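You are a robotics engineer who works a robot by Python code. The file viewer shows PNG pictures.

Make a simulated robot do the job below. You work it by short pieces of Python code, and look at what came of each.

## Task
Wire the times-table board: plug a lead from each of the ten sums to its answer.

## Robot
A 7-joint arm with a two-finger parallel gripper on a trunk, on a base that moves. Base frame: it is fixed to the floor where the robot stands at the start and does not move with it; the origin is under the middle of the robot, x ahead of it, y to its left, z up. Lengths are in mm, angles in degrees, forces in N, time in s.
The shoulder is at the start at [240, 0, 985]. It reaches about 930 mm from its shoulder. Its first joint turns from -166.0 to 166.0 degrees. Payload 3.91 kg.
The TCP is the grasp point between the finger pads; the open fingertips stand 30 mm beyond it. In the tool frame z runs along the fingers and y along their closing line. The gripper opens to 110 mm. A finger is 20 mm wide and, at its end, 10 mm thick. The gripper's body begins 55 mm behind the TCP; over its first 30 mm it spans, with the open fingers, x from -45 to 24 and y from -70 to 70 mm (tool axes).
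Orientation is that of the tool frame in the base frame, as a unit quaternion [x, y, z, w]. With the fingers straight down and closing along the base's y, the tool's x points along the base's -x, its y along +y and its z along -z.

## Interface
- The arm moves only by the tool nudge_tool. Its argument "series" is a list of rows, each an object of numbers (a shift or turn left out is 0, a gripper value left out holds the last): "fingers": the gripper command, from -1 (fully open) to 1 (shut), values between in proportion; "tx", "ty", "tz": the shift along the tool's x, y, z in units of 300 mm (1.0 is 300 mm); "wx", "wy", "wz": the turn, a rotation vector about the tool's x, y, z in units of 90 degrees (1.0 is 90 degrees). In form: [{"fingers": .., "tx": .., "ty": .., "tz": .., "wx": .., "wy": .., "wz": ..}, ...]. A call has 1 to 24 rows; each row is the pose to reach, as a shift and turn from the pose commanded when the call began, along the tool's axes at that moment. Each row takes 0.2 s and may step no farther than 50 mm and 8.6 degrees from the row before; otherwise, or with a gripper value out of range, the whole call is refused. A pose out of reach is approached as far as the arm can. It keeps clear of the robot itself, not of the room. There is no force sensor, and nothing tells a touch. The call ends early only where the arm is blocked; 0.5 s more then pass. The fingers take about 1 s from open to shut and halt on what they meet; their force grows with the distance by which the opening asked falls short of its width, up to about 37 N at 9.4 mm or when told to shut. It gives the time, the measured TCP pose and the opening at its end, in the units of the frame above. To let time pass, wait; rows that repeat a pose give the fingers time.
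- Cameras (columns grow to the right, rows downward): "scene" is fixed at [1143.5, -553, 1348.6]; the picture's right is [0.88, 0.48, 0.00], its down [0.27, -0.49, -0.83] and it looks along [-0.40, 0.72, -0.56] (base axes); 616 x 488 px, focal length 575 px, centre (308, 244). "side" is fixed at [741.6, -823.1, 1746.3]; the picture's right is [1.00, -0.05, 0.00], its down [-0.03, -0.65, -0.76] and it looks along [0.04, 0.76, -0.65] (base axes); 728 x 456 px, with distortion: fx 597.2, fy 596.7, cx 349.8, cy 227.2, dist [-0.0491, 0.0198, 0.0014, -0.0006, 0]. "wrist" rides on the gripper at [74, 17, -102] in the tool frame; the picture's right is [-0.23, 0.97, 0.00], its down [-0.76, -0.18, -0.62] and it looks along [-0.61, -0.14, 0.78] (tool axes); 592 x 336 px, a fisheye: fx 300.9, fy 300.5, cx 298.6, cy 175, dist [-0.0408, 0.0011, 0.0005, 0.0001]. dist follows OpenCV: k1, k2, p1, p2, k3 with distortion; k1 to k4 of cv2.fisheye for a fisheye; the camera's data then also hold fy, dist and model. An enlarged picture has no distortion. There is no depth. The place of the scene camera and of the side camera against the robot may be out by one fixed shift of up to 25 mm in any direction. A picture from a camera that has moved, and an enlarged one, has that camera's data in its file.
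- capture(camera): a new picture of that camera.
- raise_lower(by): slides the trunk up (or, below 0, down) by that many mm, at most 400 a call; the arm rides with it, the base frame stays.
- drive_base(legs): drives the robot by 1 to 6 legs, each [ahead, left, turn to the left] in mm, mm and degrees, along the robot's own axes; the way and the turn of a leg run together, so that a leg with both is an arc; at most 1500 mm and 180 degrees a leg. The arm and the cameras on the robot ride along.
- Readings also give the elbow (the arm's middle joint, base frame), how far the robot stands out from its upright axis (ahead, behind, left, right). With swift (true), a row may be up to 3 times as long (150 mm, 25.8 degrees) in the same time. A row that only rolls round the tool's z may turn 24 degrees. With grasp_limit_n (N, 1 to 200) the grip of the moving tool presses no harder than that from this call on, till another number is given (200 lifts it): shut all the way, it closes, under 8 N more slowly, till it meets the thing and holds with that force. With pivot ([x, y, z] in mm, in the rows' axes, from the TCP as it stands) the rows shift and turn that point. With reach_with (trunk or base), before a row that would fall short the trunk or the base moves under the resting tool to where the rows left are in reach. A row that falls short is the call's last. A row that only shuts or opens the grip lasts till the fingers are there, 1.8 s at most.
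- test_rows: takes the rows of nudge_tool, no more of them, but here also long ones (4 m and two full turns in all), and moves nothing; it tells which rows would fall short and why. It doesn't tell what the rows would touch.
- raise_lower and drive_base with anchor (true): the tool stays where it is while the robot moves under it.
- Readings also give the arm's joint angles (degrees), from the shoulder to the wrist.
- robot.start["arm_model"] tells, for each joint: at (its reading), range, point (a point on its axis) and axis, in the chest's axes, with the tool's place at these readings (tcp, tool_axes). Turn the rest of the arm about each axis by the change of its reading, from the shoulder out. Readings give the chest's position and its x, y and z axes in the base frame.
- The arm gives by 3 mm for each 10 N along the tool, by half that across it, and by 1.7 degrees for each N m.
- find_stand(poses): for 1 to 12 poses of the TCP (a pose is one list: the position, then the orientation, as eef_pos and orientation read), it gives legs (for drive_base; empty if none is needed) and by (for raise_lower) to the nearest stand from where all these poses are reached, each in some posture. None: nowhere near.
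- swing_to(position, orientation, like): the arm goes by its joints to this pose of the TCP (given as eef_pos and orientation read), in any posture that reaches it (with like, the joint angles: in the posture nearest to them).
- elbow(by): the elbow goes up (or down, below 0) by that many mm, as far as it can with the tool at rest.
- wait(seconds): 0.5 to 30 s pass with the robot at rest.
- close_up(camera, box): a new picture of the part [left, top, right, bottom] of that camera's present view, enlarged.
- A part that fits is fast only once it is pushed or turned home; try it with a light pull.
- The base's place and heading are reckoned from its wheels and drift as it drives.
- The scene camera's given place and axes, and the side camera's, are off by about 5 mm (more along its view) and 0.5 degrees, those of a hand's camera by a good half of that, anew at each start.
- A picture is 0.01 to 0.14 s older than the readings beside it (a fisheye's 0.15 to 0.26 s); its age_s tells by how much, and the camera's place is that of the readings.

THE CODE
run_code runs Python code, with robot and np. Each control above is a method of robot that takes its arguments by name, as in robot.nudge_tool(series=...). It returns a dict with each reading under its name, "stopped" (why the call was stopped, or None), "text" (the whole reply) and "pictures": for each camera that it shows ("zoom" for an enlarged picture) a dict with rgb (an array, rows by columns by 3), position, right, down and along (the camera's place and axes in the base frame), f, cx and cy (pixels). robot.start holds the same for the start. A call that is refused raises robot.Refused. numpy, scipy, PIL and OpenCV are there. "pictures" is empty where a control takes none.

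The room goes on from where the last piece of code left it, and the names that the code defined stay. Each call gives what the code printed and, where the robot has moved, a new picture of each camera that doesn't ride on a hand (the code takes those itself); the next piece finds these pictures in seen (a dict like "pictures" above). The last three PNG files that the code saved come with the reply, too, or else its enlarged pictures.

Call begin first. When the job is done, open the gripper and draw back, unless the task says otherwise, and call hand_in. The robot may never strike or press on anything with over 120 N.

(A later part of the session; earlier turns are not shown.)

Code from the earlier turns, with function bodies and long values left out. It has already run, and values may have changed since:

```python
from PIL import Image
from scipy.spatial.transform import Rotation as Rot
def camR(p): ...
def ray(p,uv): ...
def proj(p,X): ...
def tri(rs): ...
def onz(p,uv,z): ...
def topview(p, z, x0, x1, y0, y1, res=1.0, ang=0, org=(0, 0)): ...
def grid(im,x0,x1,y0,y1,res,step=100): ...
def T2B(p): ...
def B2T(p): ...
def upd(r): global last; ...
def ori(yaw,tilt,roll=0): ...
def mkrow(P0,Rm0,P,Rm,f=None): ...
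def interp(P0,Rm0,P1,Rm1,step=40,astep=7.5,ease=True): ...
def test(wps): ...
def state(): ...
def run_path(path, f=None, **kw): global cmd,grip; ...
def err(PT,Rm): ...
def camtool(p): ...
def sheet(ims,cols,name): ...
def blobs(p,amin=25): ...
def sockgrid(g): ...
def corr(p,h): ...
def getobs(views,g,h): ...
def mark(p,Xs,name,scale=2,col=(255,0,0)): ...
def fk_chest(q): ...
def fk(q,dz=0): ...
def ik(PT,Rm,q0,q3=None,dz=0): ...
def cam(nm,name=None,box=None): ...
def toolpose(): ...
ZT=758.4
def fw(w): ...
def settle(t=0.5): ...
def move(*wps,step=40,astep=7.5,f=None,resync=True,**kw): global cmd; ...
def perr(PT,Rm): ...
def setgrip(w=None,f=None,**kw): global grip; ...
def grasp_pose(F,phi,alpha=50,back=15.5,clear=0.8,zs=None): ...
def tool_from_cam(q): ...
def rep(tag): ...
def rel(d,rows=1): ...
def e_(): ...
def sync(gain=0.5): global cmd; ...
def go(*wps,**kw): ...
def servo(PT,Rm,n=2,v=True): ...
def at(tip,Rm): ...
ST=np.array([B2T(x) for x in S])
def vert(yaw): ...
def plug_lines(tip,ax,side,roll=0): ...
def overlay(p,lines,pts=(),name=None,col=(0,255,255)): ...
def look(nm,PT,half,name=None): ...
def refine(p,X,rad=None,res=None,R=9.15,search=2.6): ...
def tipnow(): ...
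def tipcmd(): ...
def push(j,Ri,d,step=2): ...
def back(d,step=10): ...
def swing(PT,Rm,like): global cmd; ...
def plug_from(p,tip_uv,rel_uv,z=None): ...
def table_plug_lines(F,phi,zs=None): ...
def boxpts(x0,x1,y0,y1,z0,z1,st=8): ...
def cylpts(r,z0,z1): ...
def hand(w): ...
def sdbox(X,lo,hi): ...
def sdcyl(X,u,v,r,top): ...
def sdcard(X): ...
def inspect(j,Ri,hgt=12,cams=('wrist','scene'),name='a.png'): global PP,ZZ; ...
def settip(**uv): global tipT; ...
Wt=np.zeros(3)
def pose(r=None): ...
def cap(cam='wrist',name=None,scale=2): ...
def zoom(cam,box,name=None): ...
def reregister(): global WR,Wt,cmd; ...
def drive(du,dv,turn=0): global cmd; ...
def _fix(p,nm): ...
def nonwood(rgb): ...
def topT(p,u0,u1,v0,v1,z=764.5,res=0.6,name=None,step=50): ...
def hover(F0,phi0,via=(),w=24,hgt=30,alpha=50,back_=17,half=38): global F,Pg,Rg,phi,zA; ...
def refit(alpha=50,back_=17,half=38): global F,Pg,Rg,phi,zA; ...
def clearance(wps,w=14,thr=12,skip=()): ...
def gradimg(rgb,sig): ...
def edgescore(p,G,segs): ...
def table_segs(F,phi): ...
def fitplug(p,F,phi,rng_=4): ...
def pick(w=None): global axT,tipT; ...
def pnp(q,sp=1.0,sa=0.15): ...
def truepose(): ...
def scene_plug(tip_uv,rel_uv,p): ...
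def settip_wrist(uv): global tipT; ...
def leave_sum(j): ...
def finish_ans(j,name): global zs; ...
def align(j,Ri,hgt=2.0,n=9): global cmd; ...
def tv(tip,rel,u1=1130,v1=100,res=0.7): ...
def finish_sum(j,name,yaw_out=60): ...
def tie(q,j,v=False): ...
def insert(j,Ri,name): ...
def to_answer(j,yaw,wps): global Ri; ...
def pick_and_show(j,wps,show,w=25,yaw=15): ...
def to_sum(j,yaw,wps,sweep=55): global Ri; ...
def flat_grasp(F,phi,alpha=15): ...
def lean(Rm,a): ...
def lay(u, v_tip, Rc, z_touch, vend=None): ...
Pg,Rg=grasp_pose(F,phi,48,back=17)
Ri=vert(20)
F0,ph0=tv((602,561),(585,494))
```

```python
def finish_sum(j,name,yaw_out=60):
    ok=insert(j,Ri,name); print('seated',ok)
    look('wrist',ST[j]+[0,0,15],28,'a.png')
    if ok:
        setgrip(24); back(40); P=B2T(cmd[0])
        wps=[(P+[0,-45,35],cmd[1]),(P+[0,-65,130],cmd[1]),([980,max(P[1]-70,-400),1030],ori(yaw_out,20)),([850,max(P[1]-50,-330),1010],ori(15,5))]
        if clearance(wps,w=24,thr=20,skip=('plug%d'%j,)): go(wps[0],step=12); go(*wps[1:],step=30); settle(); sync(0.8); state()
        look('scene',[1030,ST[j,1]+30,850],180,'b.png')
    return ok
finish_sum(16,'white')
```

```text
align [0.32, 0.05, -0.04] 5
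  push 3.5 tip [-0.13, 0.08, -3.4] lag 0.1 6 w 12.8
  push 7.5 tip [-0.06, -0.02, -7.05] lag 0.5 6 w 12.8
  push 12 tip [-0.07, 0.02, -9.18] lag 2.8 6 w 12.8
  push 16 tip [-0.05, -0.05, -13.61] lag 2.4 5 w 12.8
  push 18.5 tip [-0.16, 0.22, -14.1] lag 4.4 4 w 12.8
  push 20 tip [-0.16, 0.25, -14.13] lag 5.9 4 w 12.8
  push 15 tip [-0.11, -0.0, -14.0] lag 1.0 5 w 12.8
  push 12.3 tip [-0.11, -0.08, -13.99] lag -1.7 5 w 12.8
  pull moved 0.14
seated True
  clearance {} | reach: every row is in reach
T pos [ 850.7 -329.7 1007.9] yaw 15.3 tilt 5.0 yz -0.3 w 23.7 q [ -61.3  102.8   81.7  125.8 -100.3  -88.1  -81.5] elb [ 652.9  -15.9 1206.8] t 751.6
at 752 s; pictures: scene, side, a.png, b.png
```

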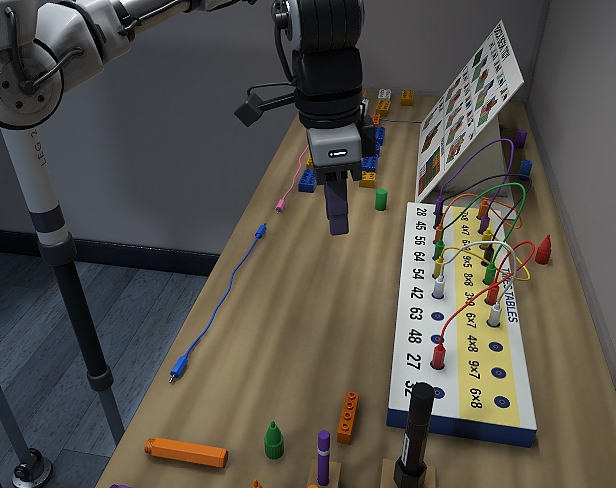

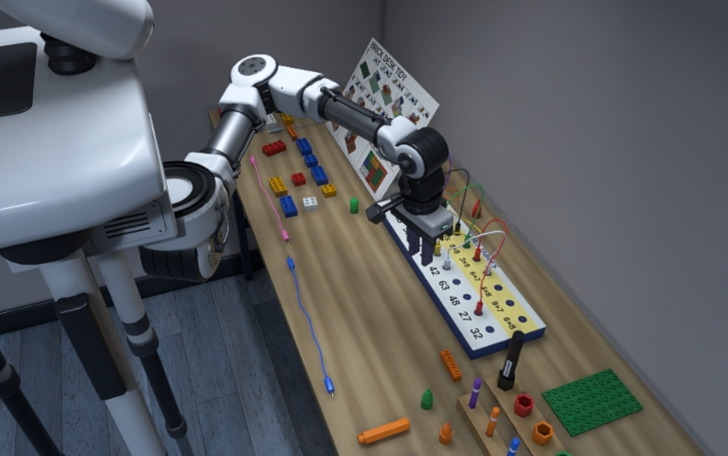

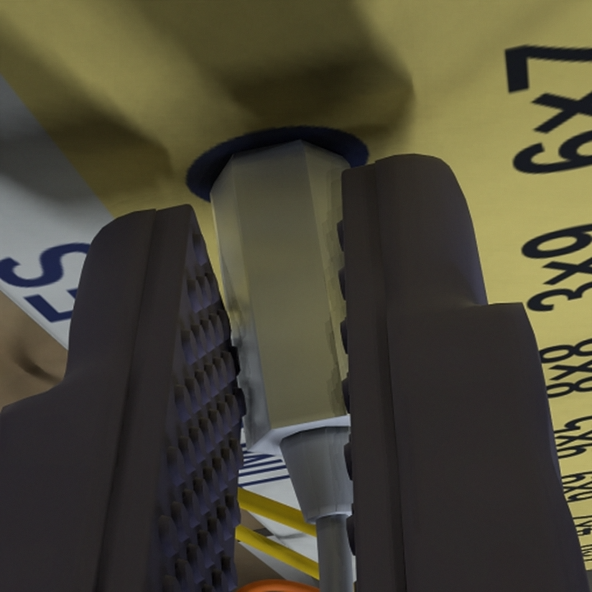

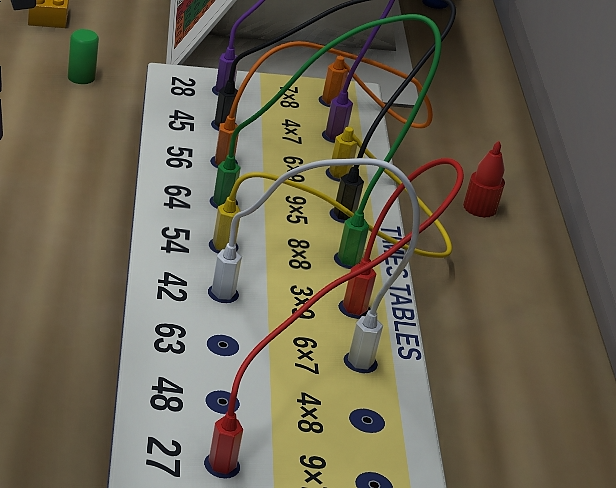

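```python
F0,ph0=tv((766,504),(693,499),u1=1000,v1=120)
hover(F0,ph0,via=[([730,-330,950],ori(55,-25))],w=28)
```

```text
tv [ 648.2 -402.2] -93.9 51.2
  clearance {('fing', 'table'): (1.3, 0.96)} | reach: would fall short: row 2 (row 2: joint 4 at its end (1 is at the shoulder); short by 19.0 mm and 5.0 degrees; another posture of the arm reaches the last pose; with reach_with the robot looks for a place from which the rows are in reach)
at 752 s; pictures: scene, side
```

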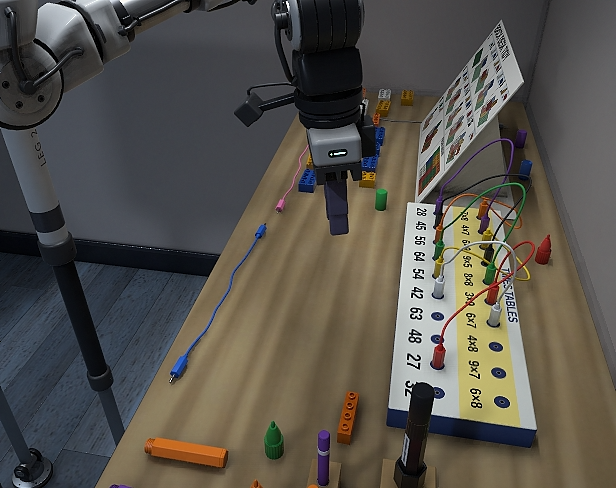

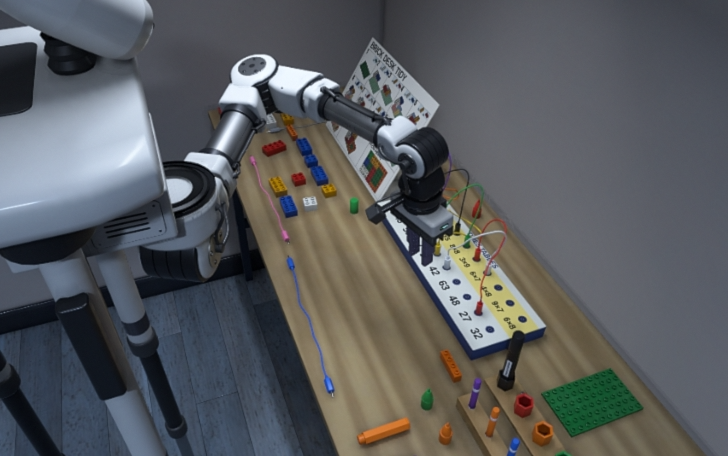

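```python
go(([930,-330,990],ori(0,0))); drive(-90,0)
go(([890,-330,930],ori(0,0))); settle(); reregister(); state()
hover(F0,ph0,via=[([760,-330,950],ori(55,-25))],w=28)
```

```text
[210.5, -248.6, 16.7] [ 124.4 -301.     0. ]
  reregistered 2 shift [-0.9  0.6 -0.6] yaw 0.44
T pos [ 889.1 -332.4  929.6] yaw 0.2 tilt 0.0 yz 0.1 w 23.7 q [-46.5  93.9  92.3  97.9 -93.5 -87.3 -51.7] elb [ 639.4  -70.  1150.2] t 756.0
  clearance {('fing', 'table'): (1.3, 0.96)} | reach: every row is in reach
  servo [-3.25, 3.42, 1.95] [0.17, -0.26, -0.07] 0
T pos [ 651.8 -366.5  818.6] yaw 85.9 tilt -49.8 yz -0.2 w 27.8 q [ -91.3   69.7  114.1  131.5 -101.5  -56.8 -117.4] elb [391.   28.7 990.3] t 761.1
  fit F [ 650.5 -402.7] phi -93.9 score 0.89
  edge F [ 650.2 -402.7] phi -94.9
at 761 s; pictures: scene, side, a.png
```

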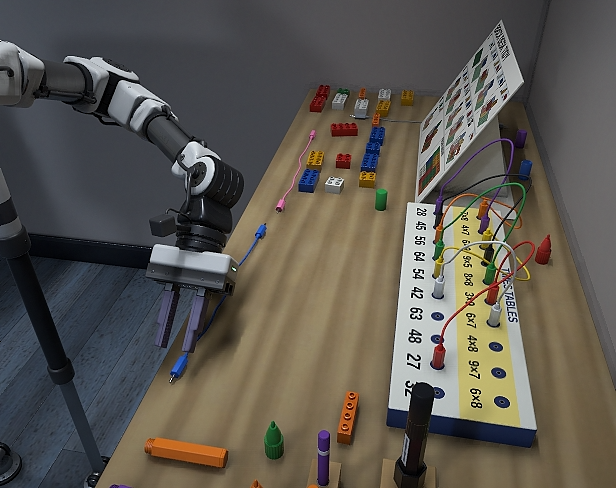

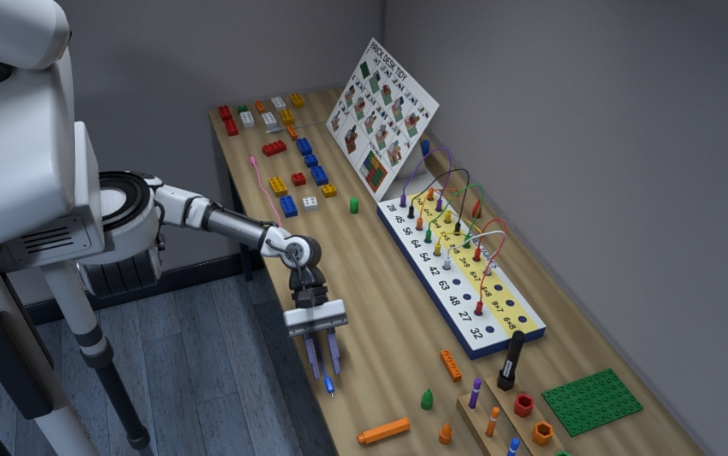

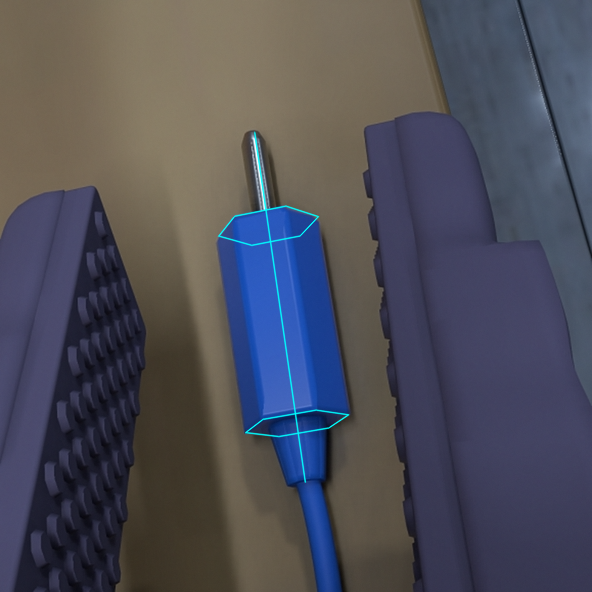

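```python
go((Pg+[0,0,20],Rg),step=8); settle(); sync(0.5)
pick(25); Image.open('a.png').save('c.png')
to_answer(9,0,[at([720,-410,840],ori(70,-30)),at([810,-420,880],ori(35,5)),at([890,-410,880],vert(8))])
```

```text
picked w 13.0 pose err [0.6 0.1 0.5] 0 shift 0.2 tipT [13.9  0.7 50.9] ax [0.643, 0.003, 0.766]
  clearance {('fing', 'board'): (4.1, 0.97)} | reach: every row is in reach
T pos [ 967.4 -398.9  856.7] yaw -0.0 tilt 40.1 yz -0.2 w 13.0 q [-38.1  97.5 113.1 105.  -46.7 -56.  -88.2] elb [ 666.9 -112.8 1160. ] t 776.6
   wrist pred tip [292.9, 238.2] px/mm 8.6
   scene pred tip [300.9, 298.1] px/mm 7.3
  pred tip rel [0.36, 0.0, 13.32] 6
at 777 s; pictures: scene, side, c.png, a.png, b.png
```

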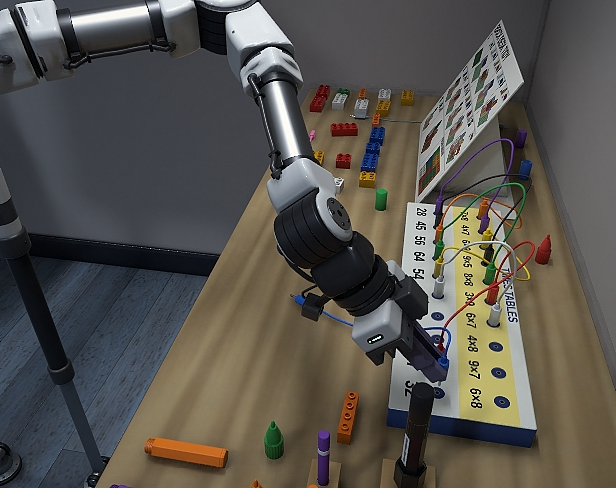

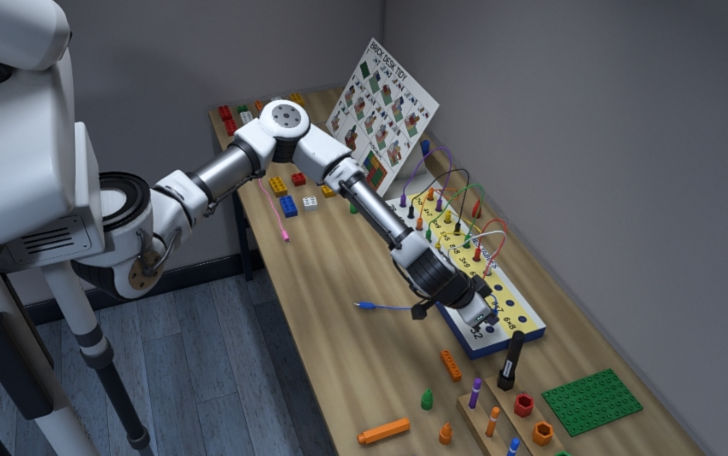

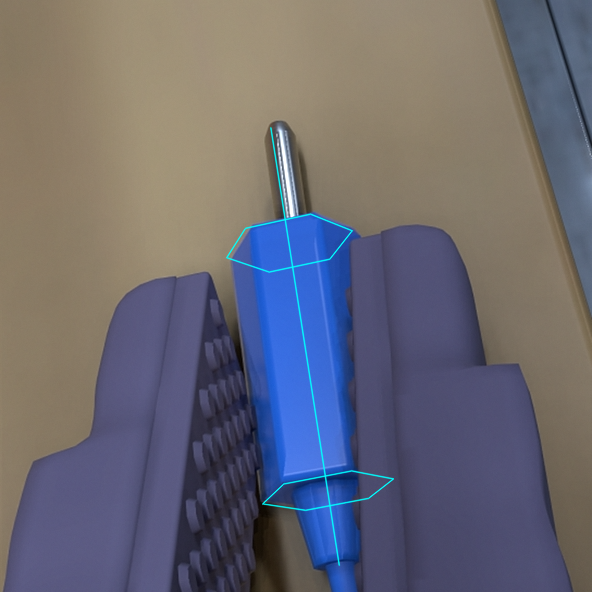

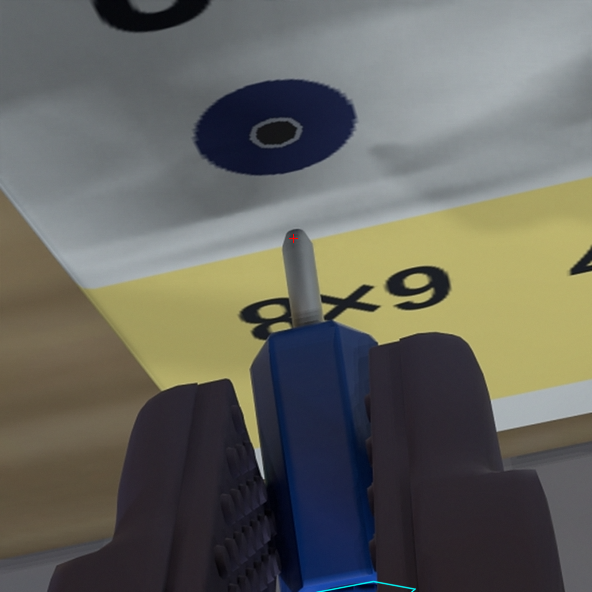

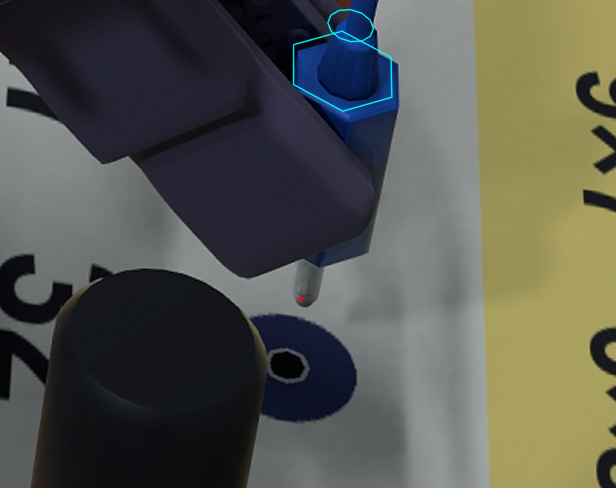

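```python
settip(wrist=(296,231),scene=(305,303))
q_=cam('wrist'); q2,n_,oo=pnp(q_,sp=4,sa=0.6); print(n_,B2T(q2['position']-q_['position']),B2T(Rot.from_matrix(camR(q2)@camR(q_).T).as_rotvec(degrees=True)).round(2).tolist())
finish_ans(9,'blue')
```

```text
tipT [13.9  0.6 50.9] -> [14.2  1.  52.3] [0.02, 0.02]
[5, 6, 7, 9, 17, 18] [-0.4 -1.4 -0. ] [-0.03, -0.04, -0.26]
  align [-1.47, -0.25, -0.36] 6
  align [0.55, 0.13, -0.3] 6
  push 3.5 tip [0.52, 0.1, -2.85] lag 0.6 6 w 13.0
  push 7.5 tip [0.58, 0.06, -6.01] lag 1.5 6 w 13.0
  push 12 tip [0.47, 0.13, -8.83] lag 3.2 7 w 13.0
  push 16 tip [0.43, 0.08, -11.97] lag 4.0 6 w 13.0
  push 18.5 tip [0.5, 0.17, -13.97] lag 4.5 6 w 12.9
  push 20 tip [0.39, 0.15, -14.03] lag 6.0 6 w 12.9
  push 15 tip [0.68, 0.2, -14.21] lag 0.8 6 w 12.9
  push 12.2 tip [0.69, 0.2, -14.23] lag -2.0 6 w 12.9
  pull moved -0.20
seated True
T pos [ 831.7 -367.7  960.9] yaw 10.1 tilt 10.3 yz 0.2 w 24.0 q [-49.2 106.8  97.2 116.5 -92.  -74.1 -77.8] elb [ 619.1  -67.5 1239.7] t 795.1
at 795 s; pictures: scene, side, a.png, b.png
```

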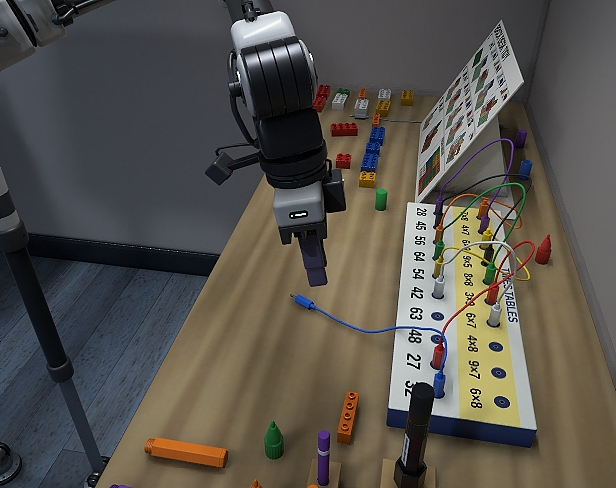

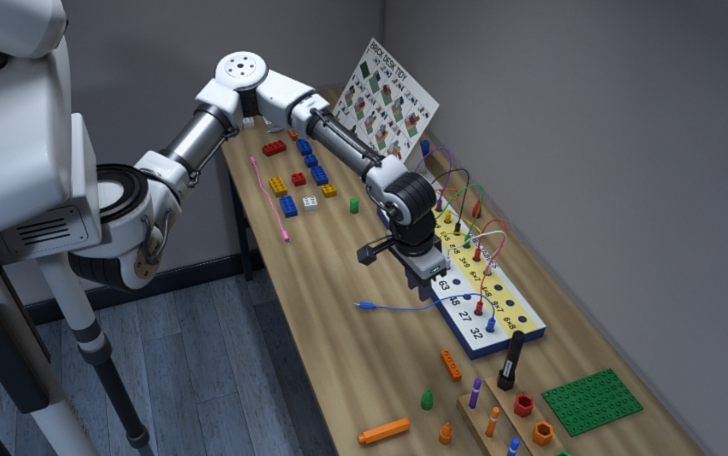

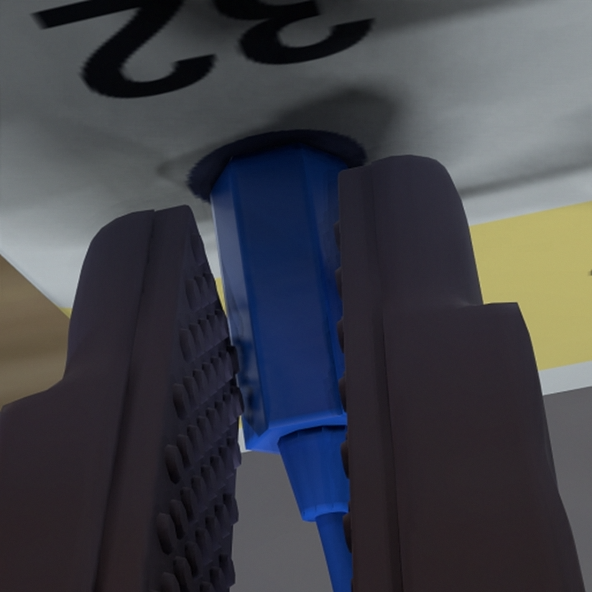

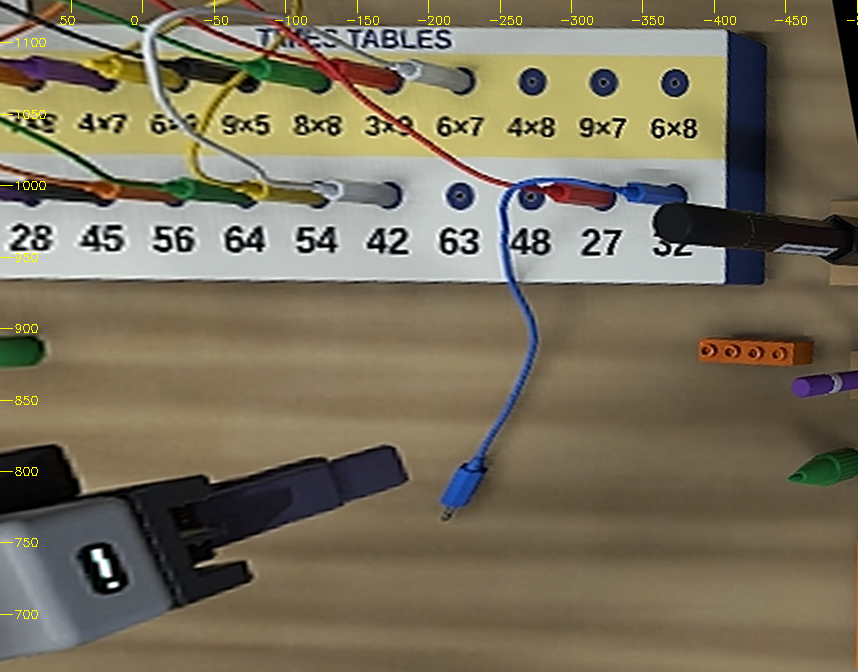

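```python
F0,ph0=tv((443,519),(481,460))
hover(F0,ph0,via=[([810,-260,950],ori(-15,-20))],w=28)
```

```text
tv [ 778.5 -217.7] 147.2 49.1
  clearance {('fing', 'table'): (1.3, 0.95)} | reach: every row is in reach
  servo [4.44, 0.93, 1.25] [-0.0, -0.05, 0.53] 0
T pos [ 808.  -236.6  818.8] yaw -32.7 tilt -49.8 yz 0.1 w 27.9 q [ -31.3   93.1  125.2   77.  -109.2 -106.2   -7.3] elb [ 686.8 -142.5 1140.5] t 799.8
  fit F [ 778.  -218.3] phi 152.3 score 0.89
  edge F [ 777.9 -218.5] phi 153.3
at 800 s; pictures: scene, side, a.png
```

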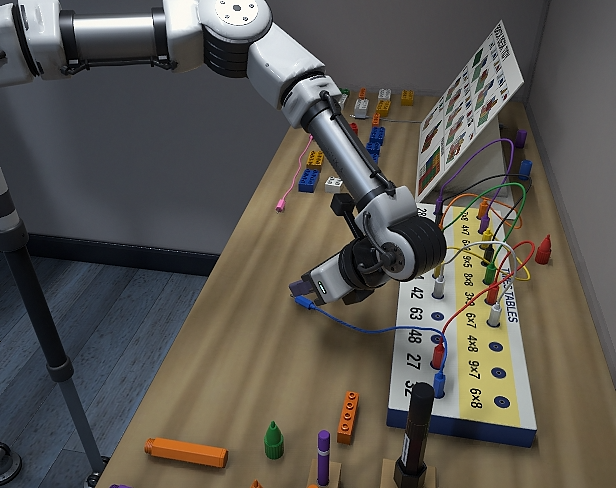

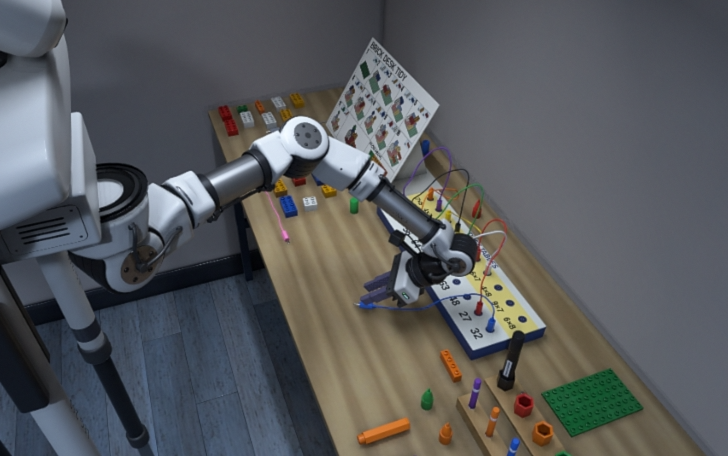

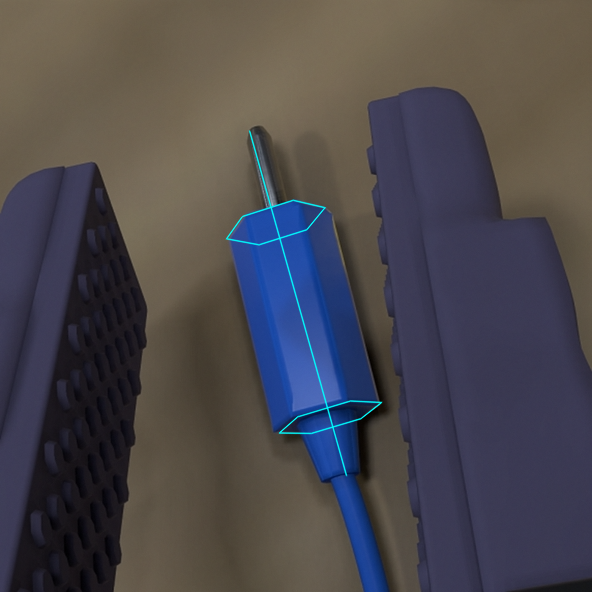

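```python
F=np.array([778.1,-218.2,ZT+6.1]); phi=151.2; Pg,Rg=grasp_pose(F,phi,50,back=17)
go((Pg+[0,0,20],Rg),step=8); settle(); sync(0.5)
pick(25); Image.open('a.png').save('c.png')
Ri=vert(-8)
wps=[at(F+[-10,6,25],Rg),at([810,-245,850],ori(-28,-20)),at([870,-280,900],ori(-25,15)),at([960,-310,950],vert(-15)),at([1060,-312,930],Ri),at(ST[17]+[2,-3,60],Ri)]
if clearance(wps+[at(ST[17]+[0,0,-14],Ri)],thr=25,skip=('table',)):
    go(wps[0],step=10); go(*wps[1:],step=25,astep=6); settle(); sync(0.9)
    go(at(ST[17]+[0,0,14],Ri),step=10); settle(); sync(0.5); state(); inspect(17,Ri); look('scene',[1030,-300,860],150,'c.png')
```

```text
picked w 12.9 pose err [-2.1 -0.8  0.5] 0 shift -0.6 tipT [12.5  0.7 49.1] ax [0.644, 0.002, 0.765]
  clearance {('fing', 'plug16'): (18.6, 0.98), ('fing', 'board'): (1.9, 0.98), ('body', 'plug8'): (22.5, 0.98)} | reach: every row is in reach
at 806 s; pictures: scene, side, a.png, c.png
```

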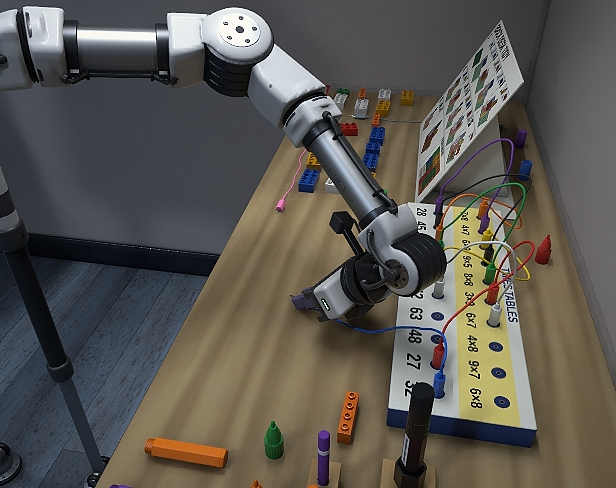

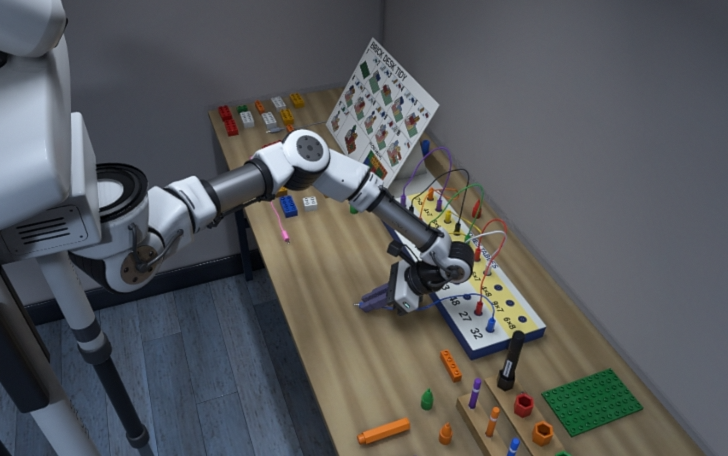

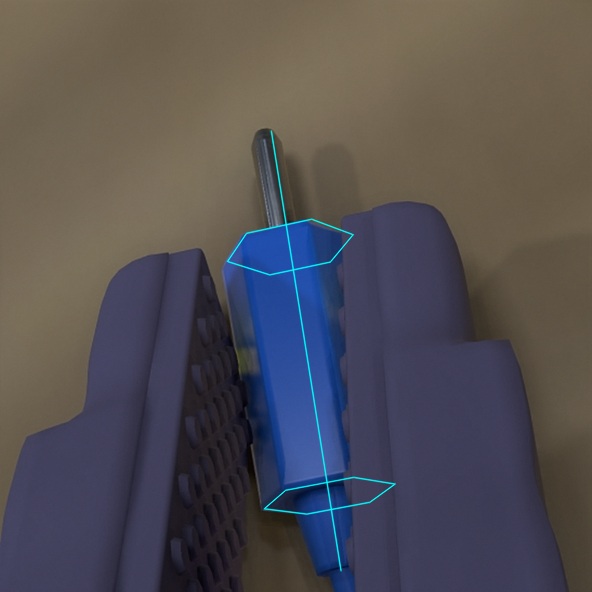

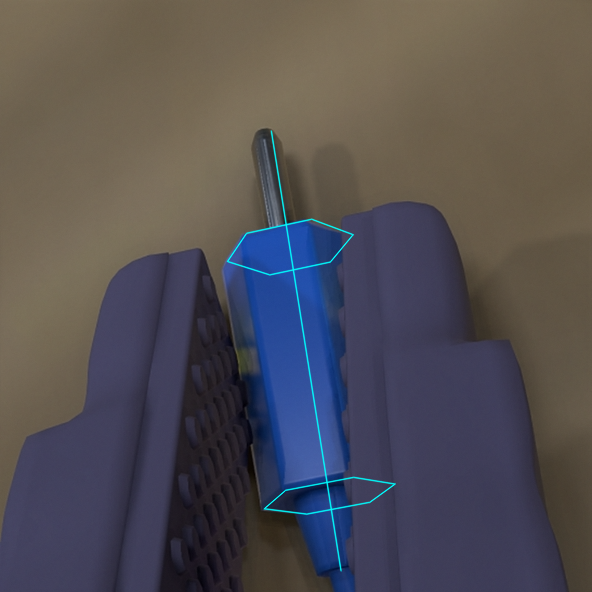

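```python
setgrip(22); d_=np.array([np.cos(np.radians(phi)),np.sin(np.radians(phi)),0]); Pg=Pg-2.8*d_
pick()
Ri=vert(-8)
wps=[at(F+[-10,6,25],Rg),at([810,-245,850],ori(-28,-20)),at([870,-280,900],ori(-25,15)),at([960,-310,950],vert(-15)),at([1060,-312,930],Ri),at(ST[17]+[2,-3,60],Ri)]
if clearance(wps+[at(ST[17]+[0,0,-14],Ri)],thr=25,skip=('table',)):
    go(wps[0],step=10); go(*wps[1:],step=25,astep=6); settle(); sync(0.9)
    go(at(ST[17]+[0,0,14],Ri),step=10); settle(); sync(0.5); state(); inspect(17,Ri); look('scene',[1030,-300,860],150,'c.png')
```

```text
picked w 12.8 pose err [-2.6 -2.4  0.2] 0 shift -0.8 tipT [14.6  0.6 51.1] ax [0.643, -0.001, 0.765]
  clearance {('fing', 'plug16'): (18.7, 0.98), ('fing', 'board'): (4.7, 0.98)} | reach: every row is in reach
T pos [1044.3 -301.5  856.9] yaw -7.8 tilt 39.9 yz -0.2 w 12.8 q [-45.7  90.1 108.4  88.3 -57.7 -42.2 -54.1] elb [ 638.1  -72.7 1127. ] t 819.8
   wrist pred tip [291.1, 236.8] px/mm 8.6
   scene pred tip [298.0, 306.6] px/mm 7.3
  pred tip rel [-0.47, 0.86, 12.14] 7
at 820 s; pictures: scene, side, a.png, b.png, c.png
```

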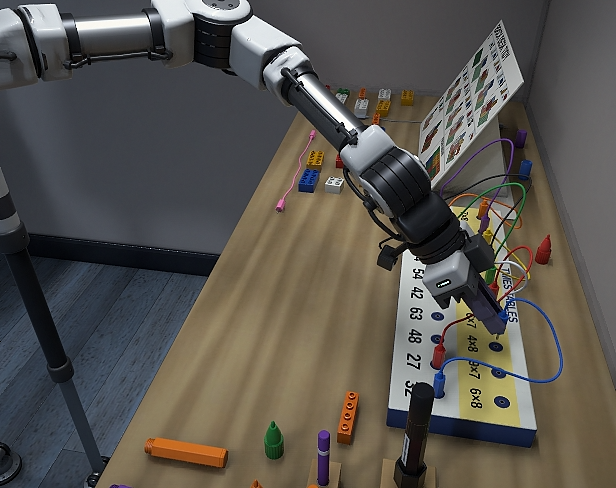

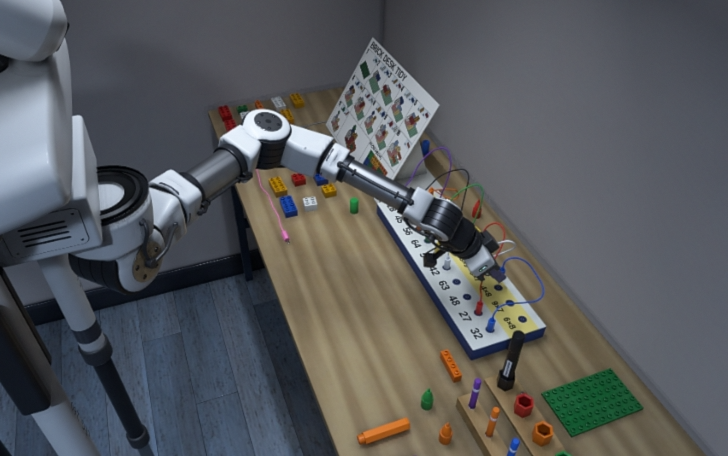

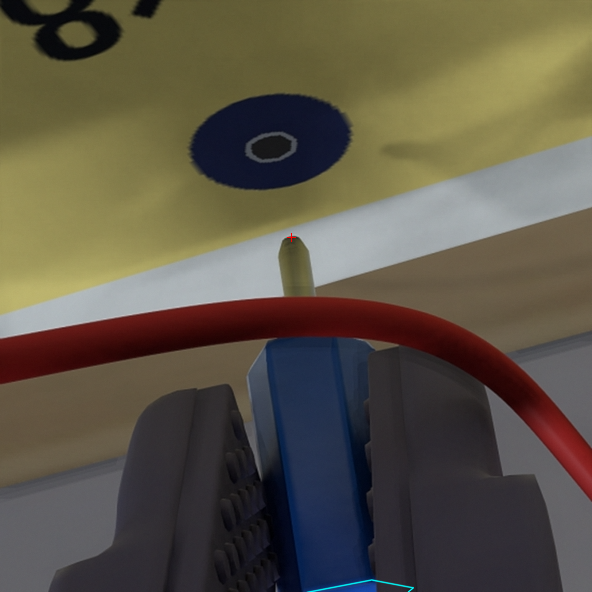

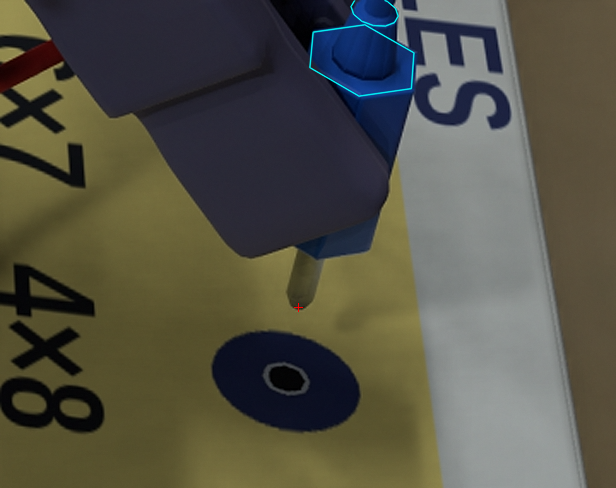

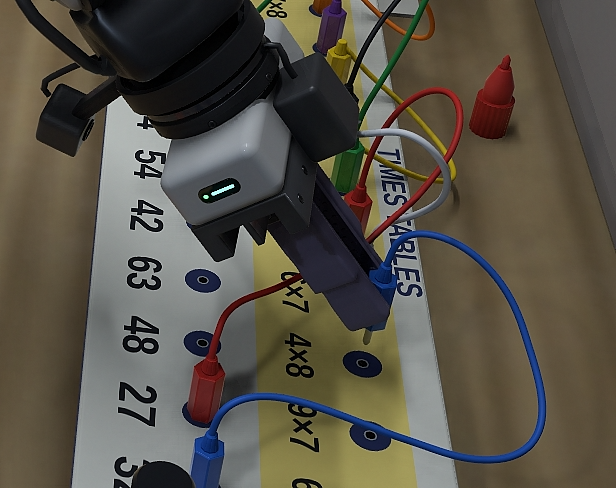

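```python
settip(wrist=(291,238),scene=(298,307))
ok=insert(17,Ri,'blue'); print('seated',ok)
look('wrist',ST[17]+[0,0,15],28,'a.png')
if ok:
    setgrip(24); back(60); P=B2T(cmd[0]); go((P+[-50,0,50],cmd[1]),([880,-290,990],ori(0,25)),([830,-250,1000],ori(0,5)),step=20); settle(); sync(0.8); state()
    look('scene',[1050,-280,850],180,'b.png'); look('side',[1050,-280,850],200,'c.png')
```

```text
tipT [14.6  0.6 51.1] -> [14.5  0.5 51.1] [0.05, 0.05]
  align [-0.49, -0.06, -0.44] 7
  push 3.5 tip [0.27, -0.01, -3.3] lag 0.2 6 w 12.8
  push 7.5 tip [0.32, -0.11, -7.46] lag 0.0 7 w 12.8
  push 12 tip [0.27, -0.1, -8.69] lag 3.3 7 w 12.8
  push 16 tip [0.26, -0.07, -10.02] lag 6.0 8 w 12.8
  push 18.5 tip [0.22, -0.03, -14.04] lag 4.5 7 w 12.8
  push 20 tip [0.27, -0.04, -14.1] lag 5.9 7 w 12.8
  push 15 tip [0.15, -0.0, -14.05] lag 0.9 8 w 12.8
  push 12.3 tip [0.13, 0.01, -14.03] lag -1.7 8 w 12.8
  pull moved 0.07
seated True
T pos [ 830.9 -252.  1000.1] yaw 0.5 tilt 4.9 yz -0.1 w 23.8 q [ -64.7  106.7   90.5  112.4 -101.7  -80.   -48.1] elb [ 544.8  -11.1 1237.5] t 838.6
at 839 s; pictures: scene, side, a.png, b.png, c.png
```

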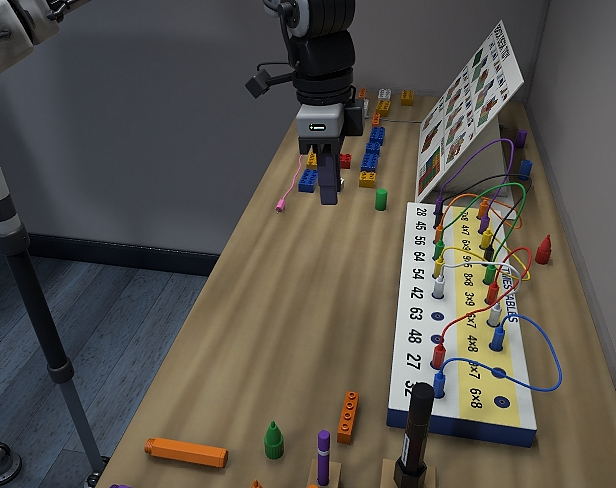

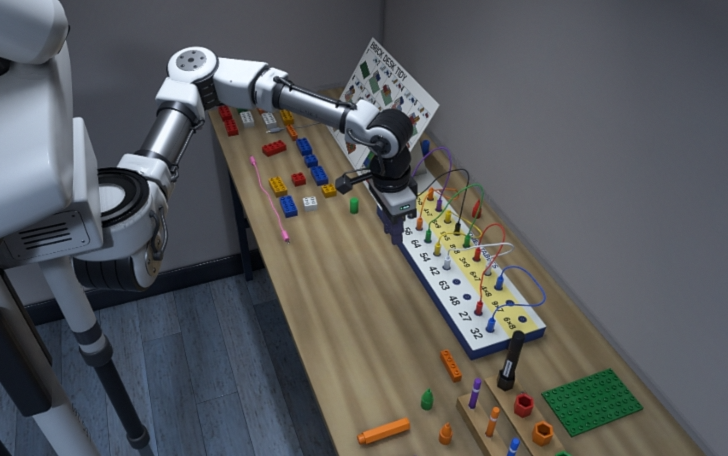

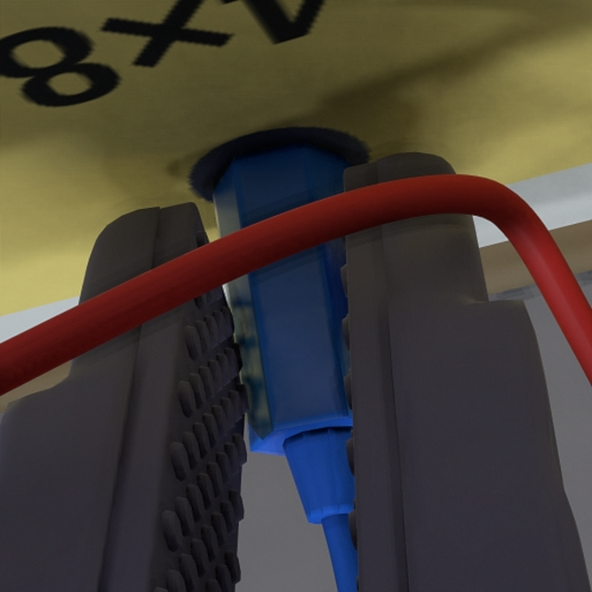

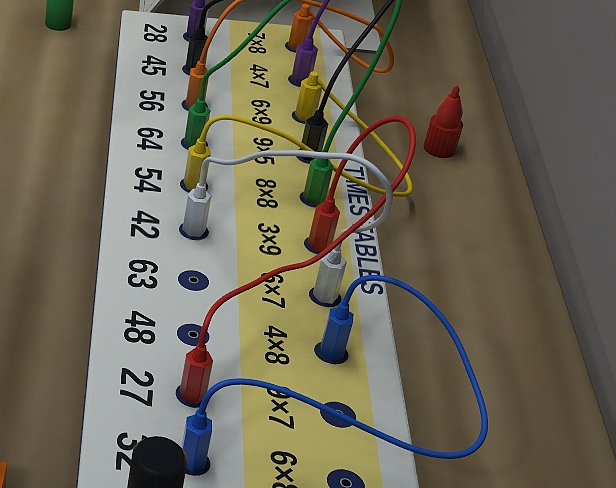

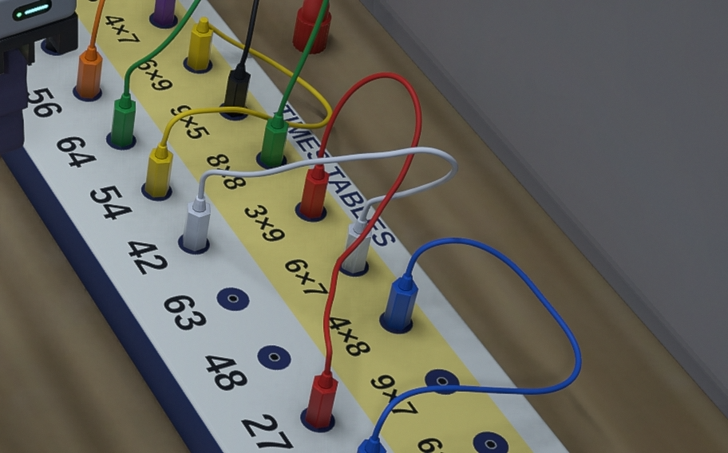

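```python
go(([760,-250,1020],ori(0,0))); drive(10,420); state()
go(([880,-10,950],ori(0,0))); settle()
q=cam('wrist','a.png'); print([(B2T(onz(q,b[:2],795.3)).round(0).tolist()) for b in blobs(q)])
topT(cam('scene'),600,1230,-50,760,res=0.8,name='b.png');topT(cam('side'),600,1230,-50,760,res=0.8,name='c.png');
```

```text
[101.6, 156.4, 15.6] [144.5 117.9   0. ]
T pos [ 777.2  156.2 1020.2] yaw -1.0 tilt -0.1 yz 0.4 w 23.8 q [ -71.8  108.6   85.6  122.1 -107.9  -84.   -50.8] elb [ 534.8  417.5 1254.5] t 843.9
[[987.0, -256.0, 795.0], [986.0, -302.0, 795.0], [1230.0, 486.0, 795.0]]
at 846 s; pictures: scene, side, a.png, b.png, c.png
```

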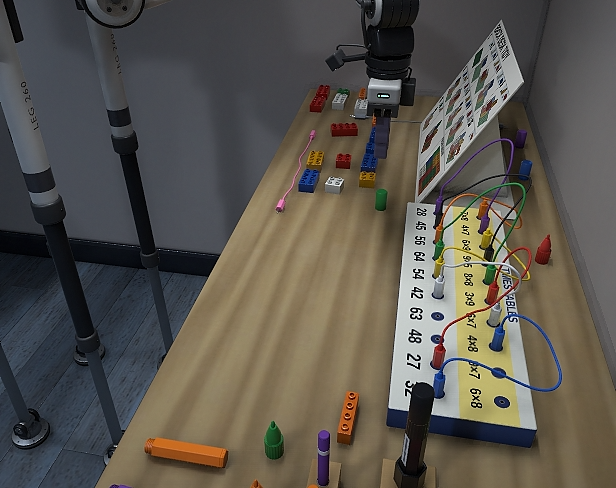

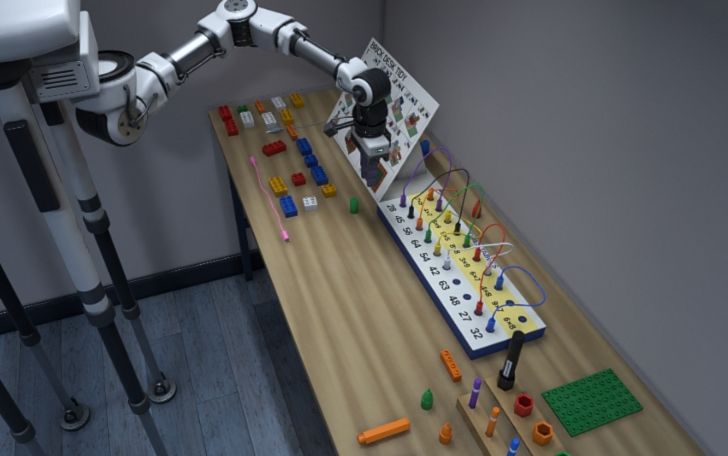

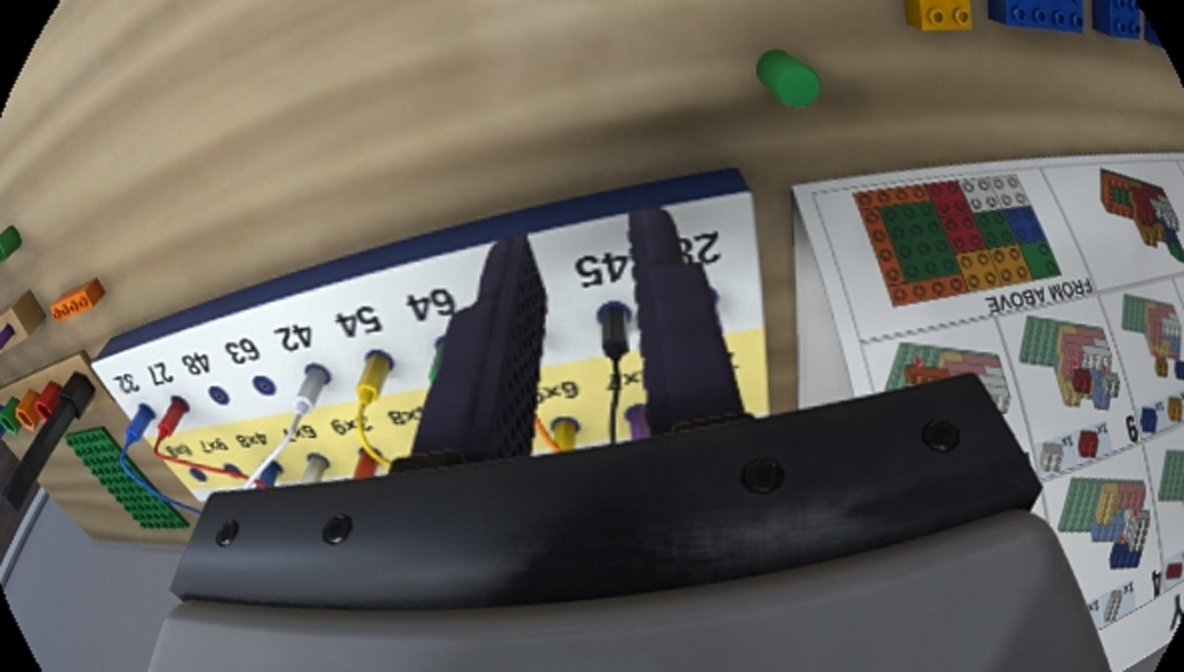

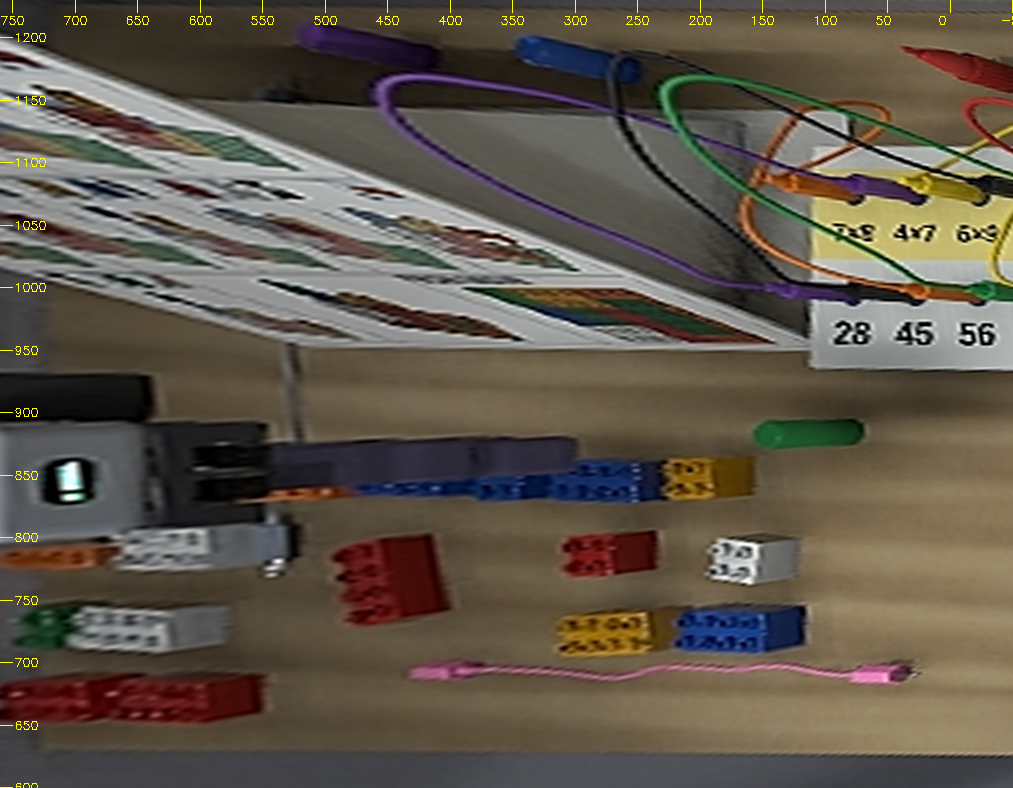

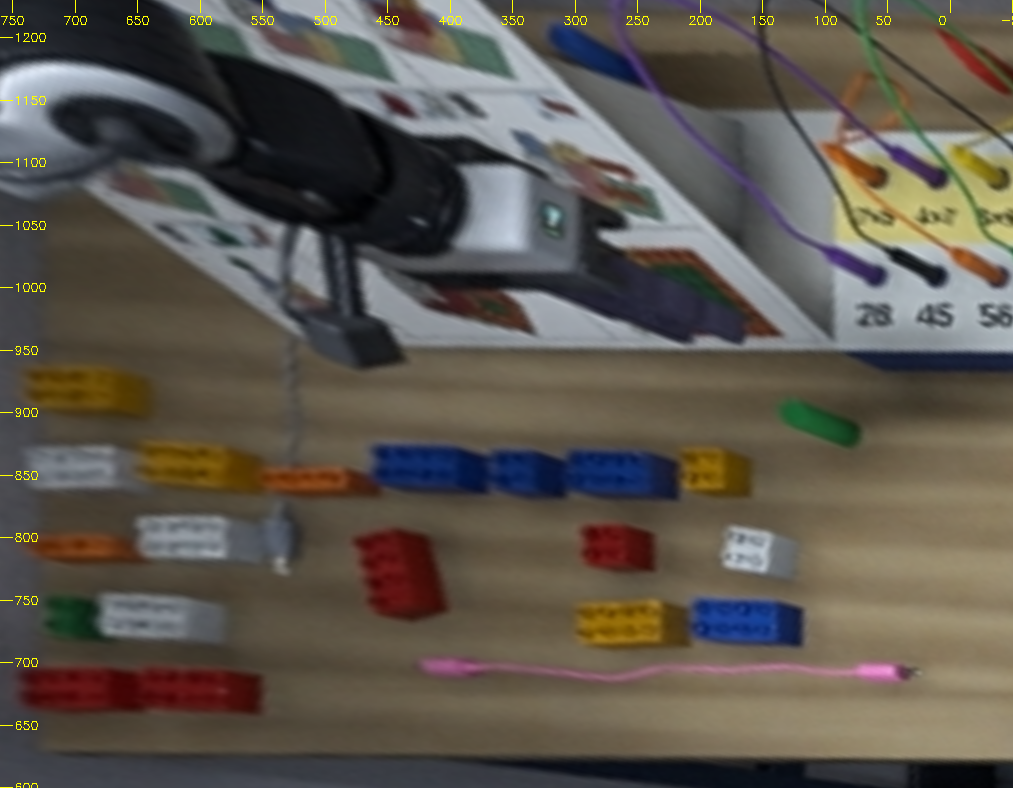

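```python
Wt=Wt+T2B([2.5,-2,0]); cmd=toolpose()
wps=[([800,200,980],ori(0,0)),([800,500,960],ori(0,0)),([810,570,930],ori(0,0))]
if clearance(wps,w=24,thr=40):
    go(*wps,step=35,f=-1); settle(); sync(0.8); state(); q=cam('wrist','a.png')
    topT(q,720,1230,400,700,res=0.45,name='b.png')
```

```text
clearance {} | reach: every row is in reach
T pos [809.1 571.5 928.9] yaw -0.1 tilt -0.2 yz 0.0 w 110.3 q [-83.4  95.7  98.6  69.3 -98.4 -84.1  13.3] elb [ 471.1  459.6 1166.5] t 851.0
at 851 s; pictures: scene, side, a.png, b.png
```

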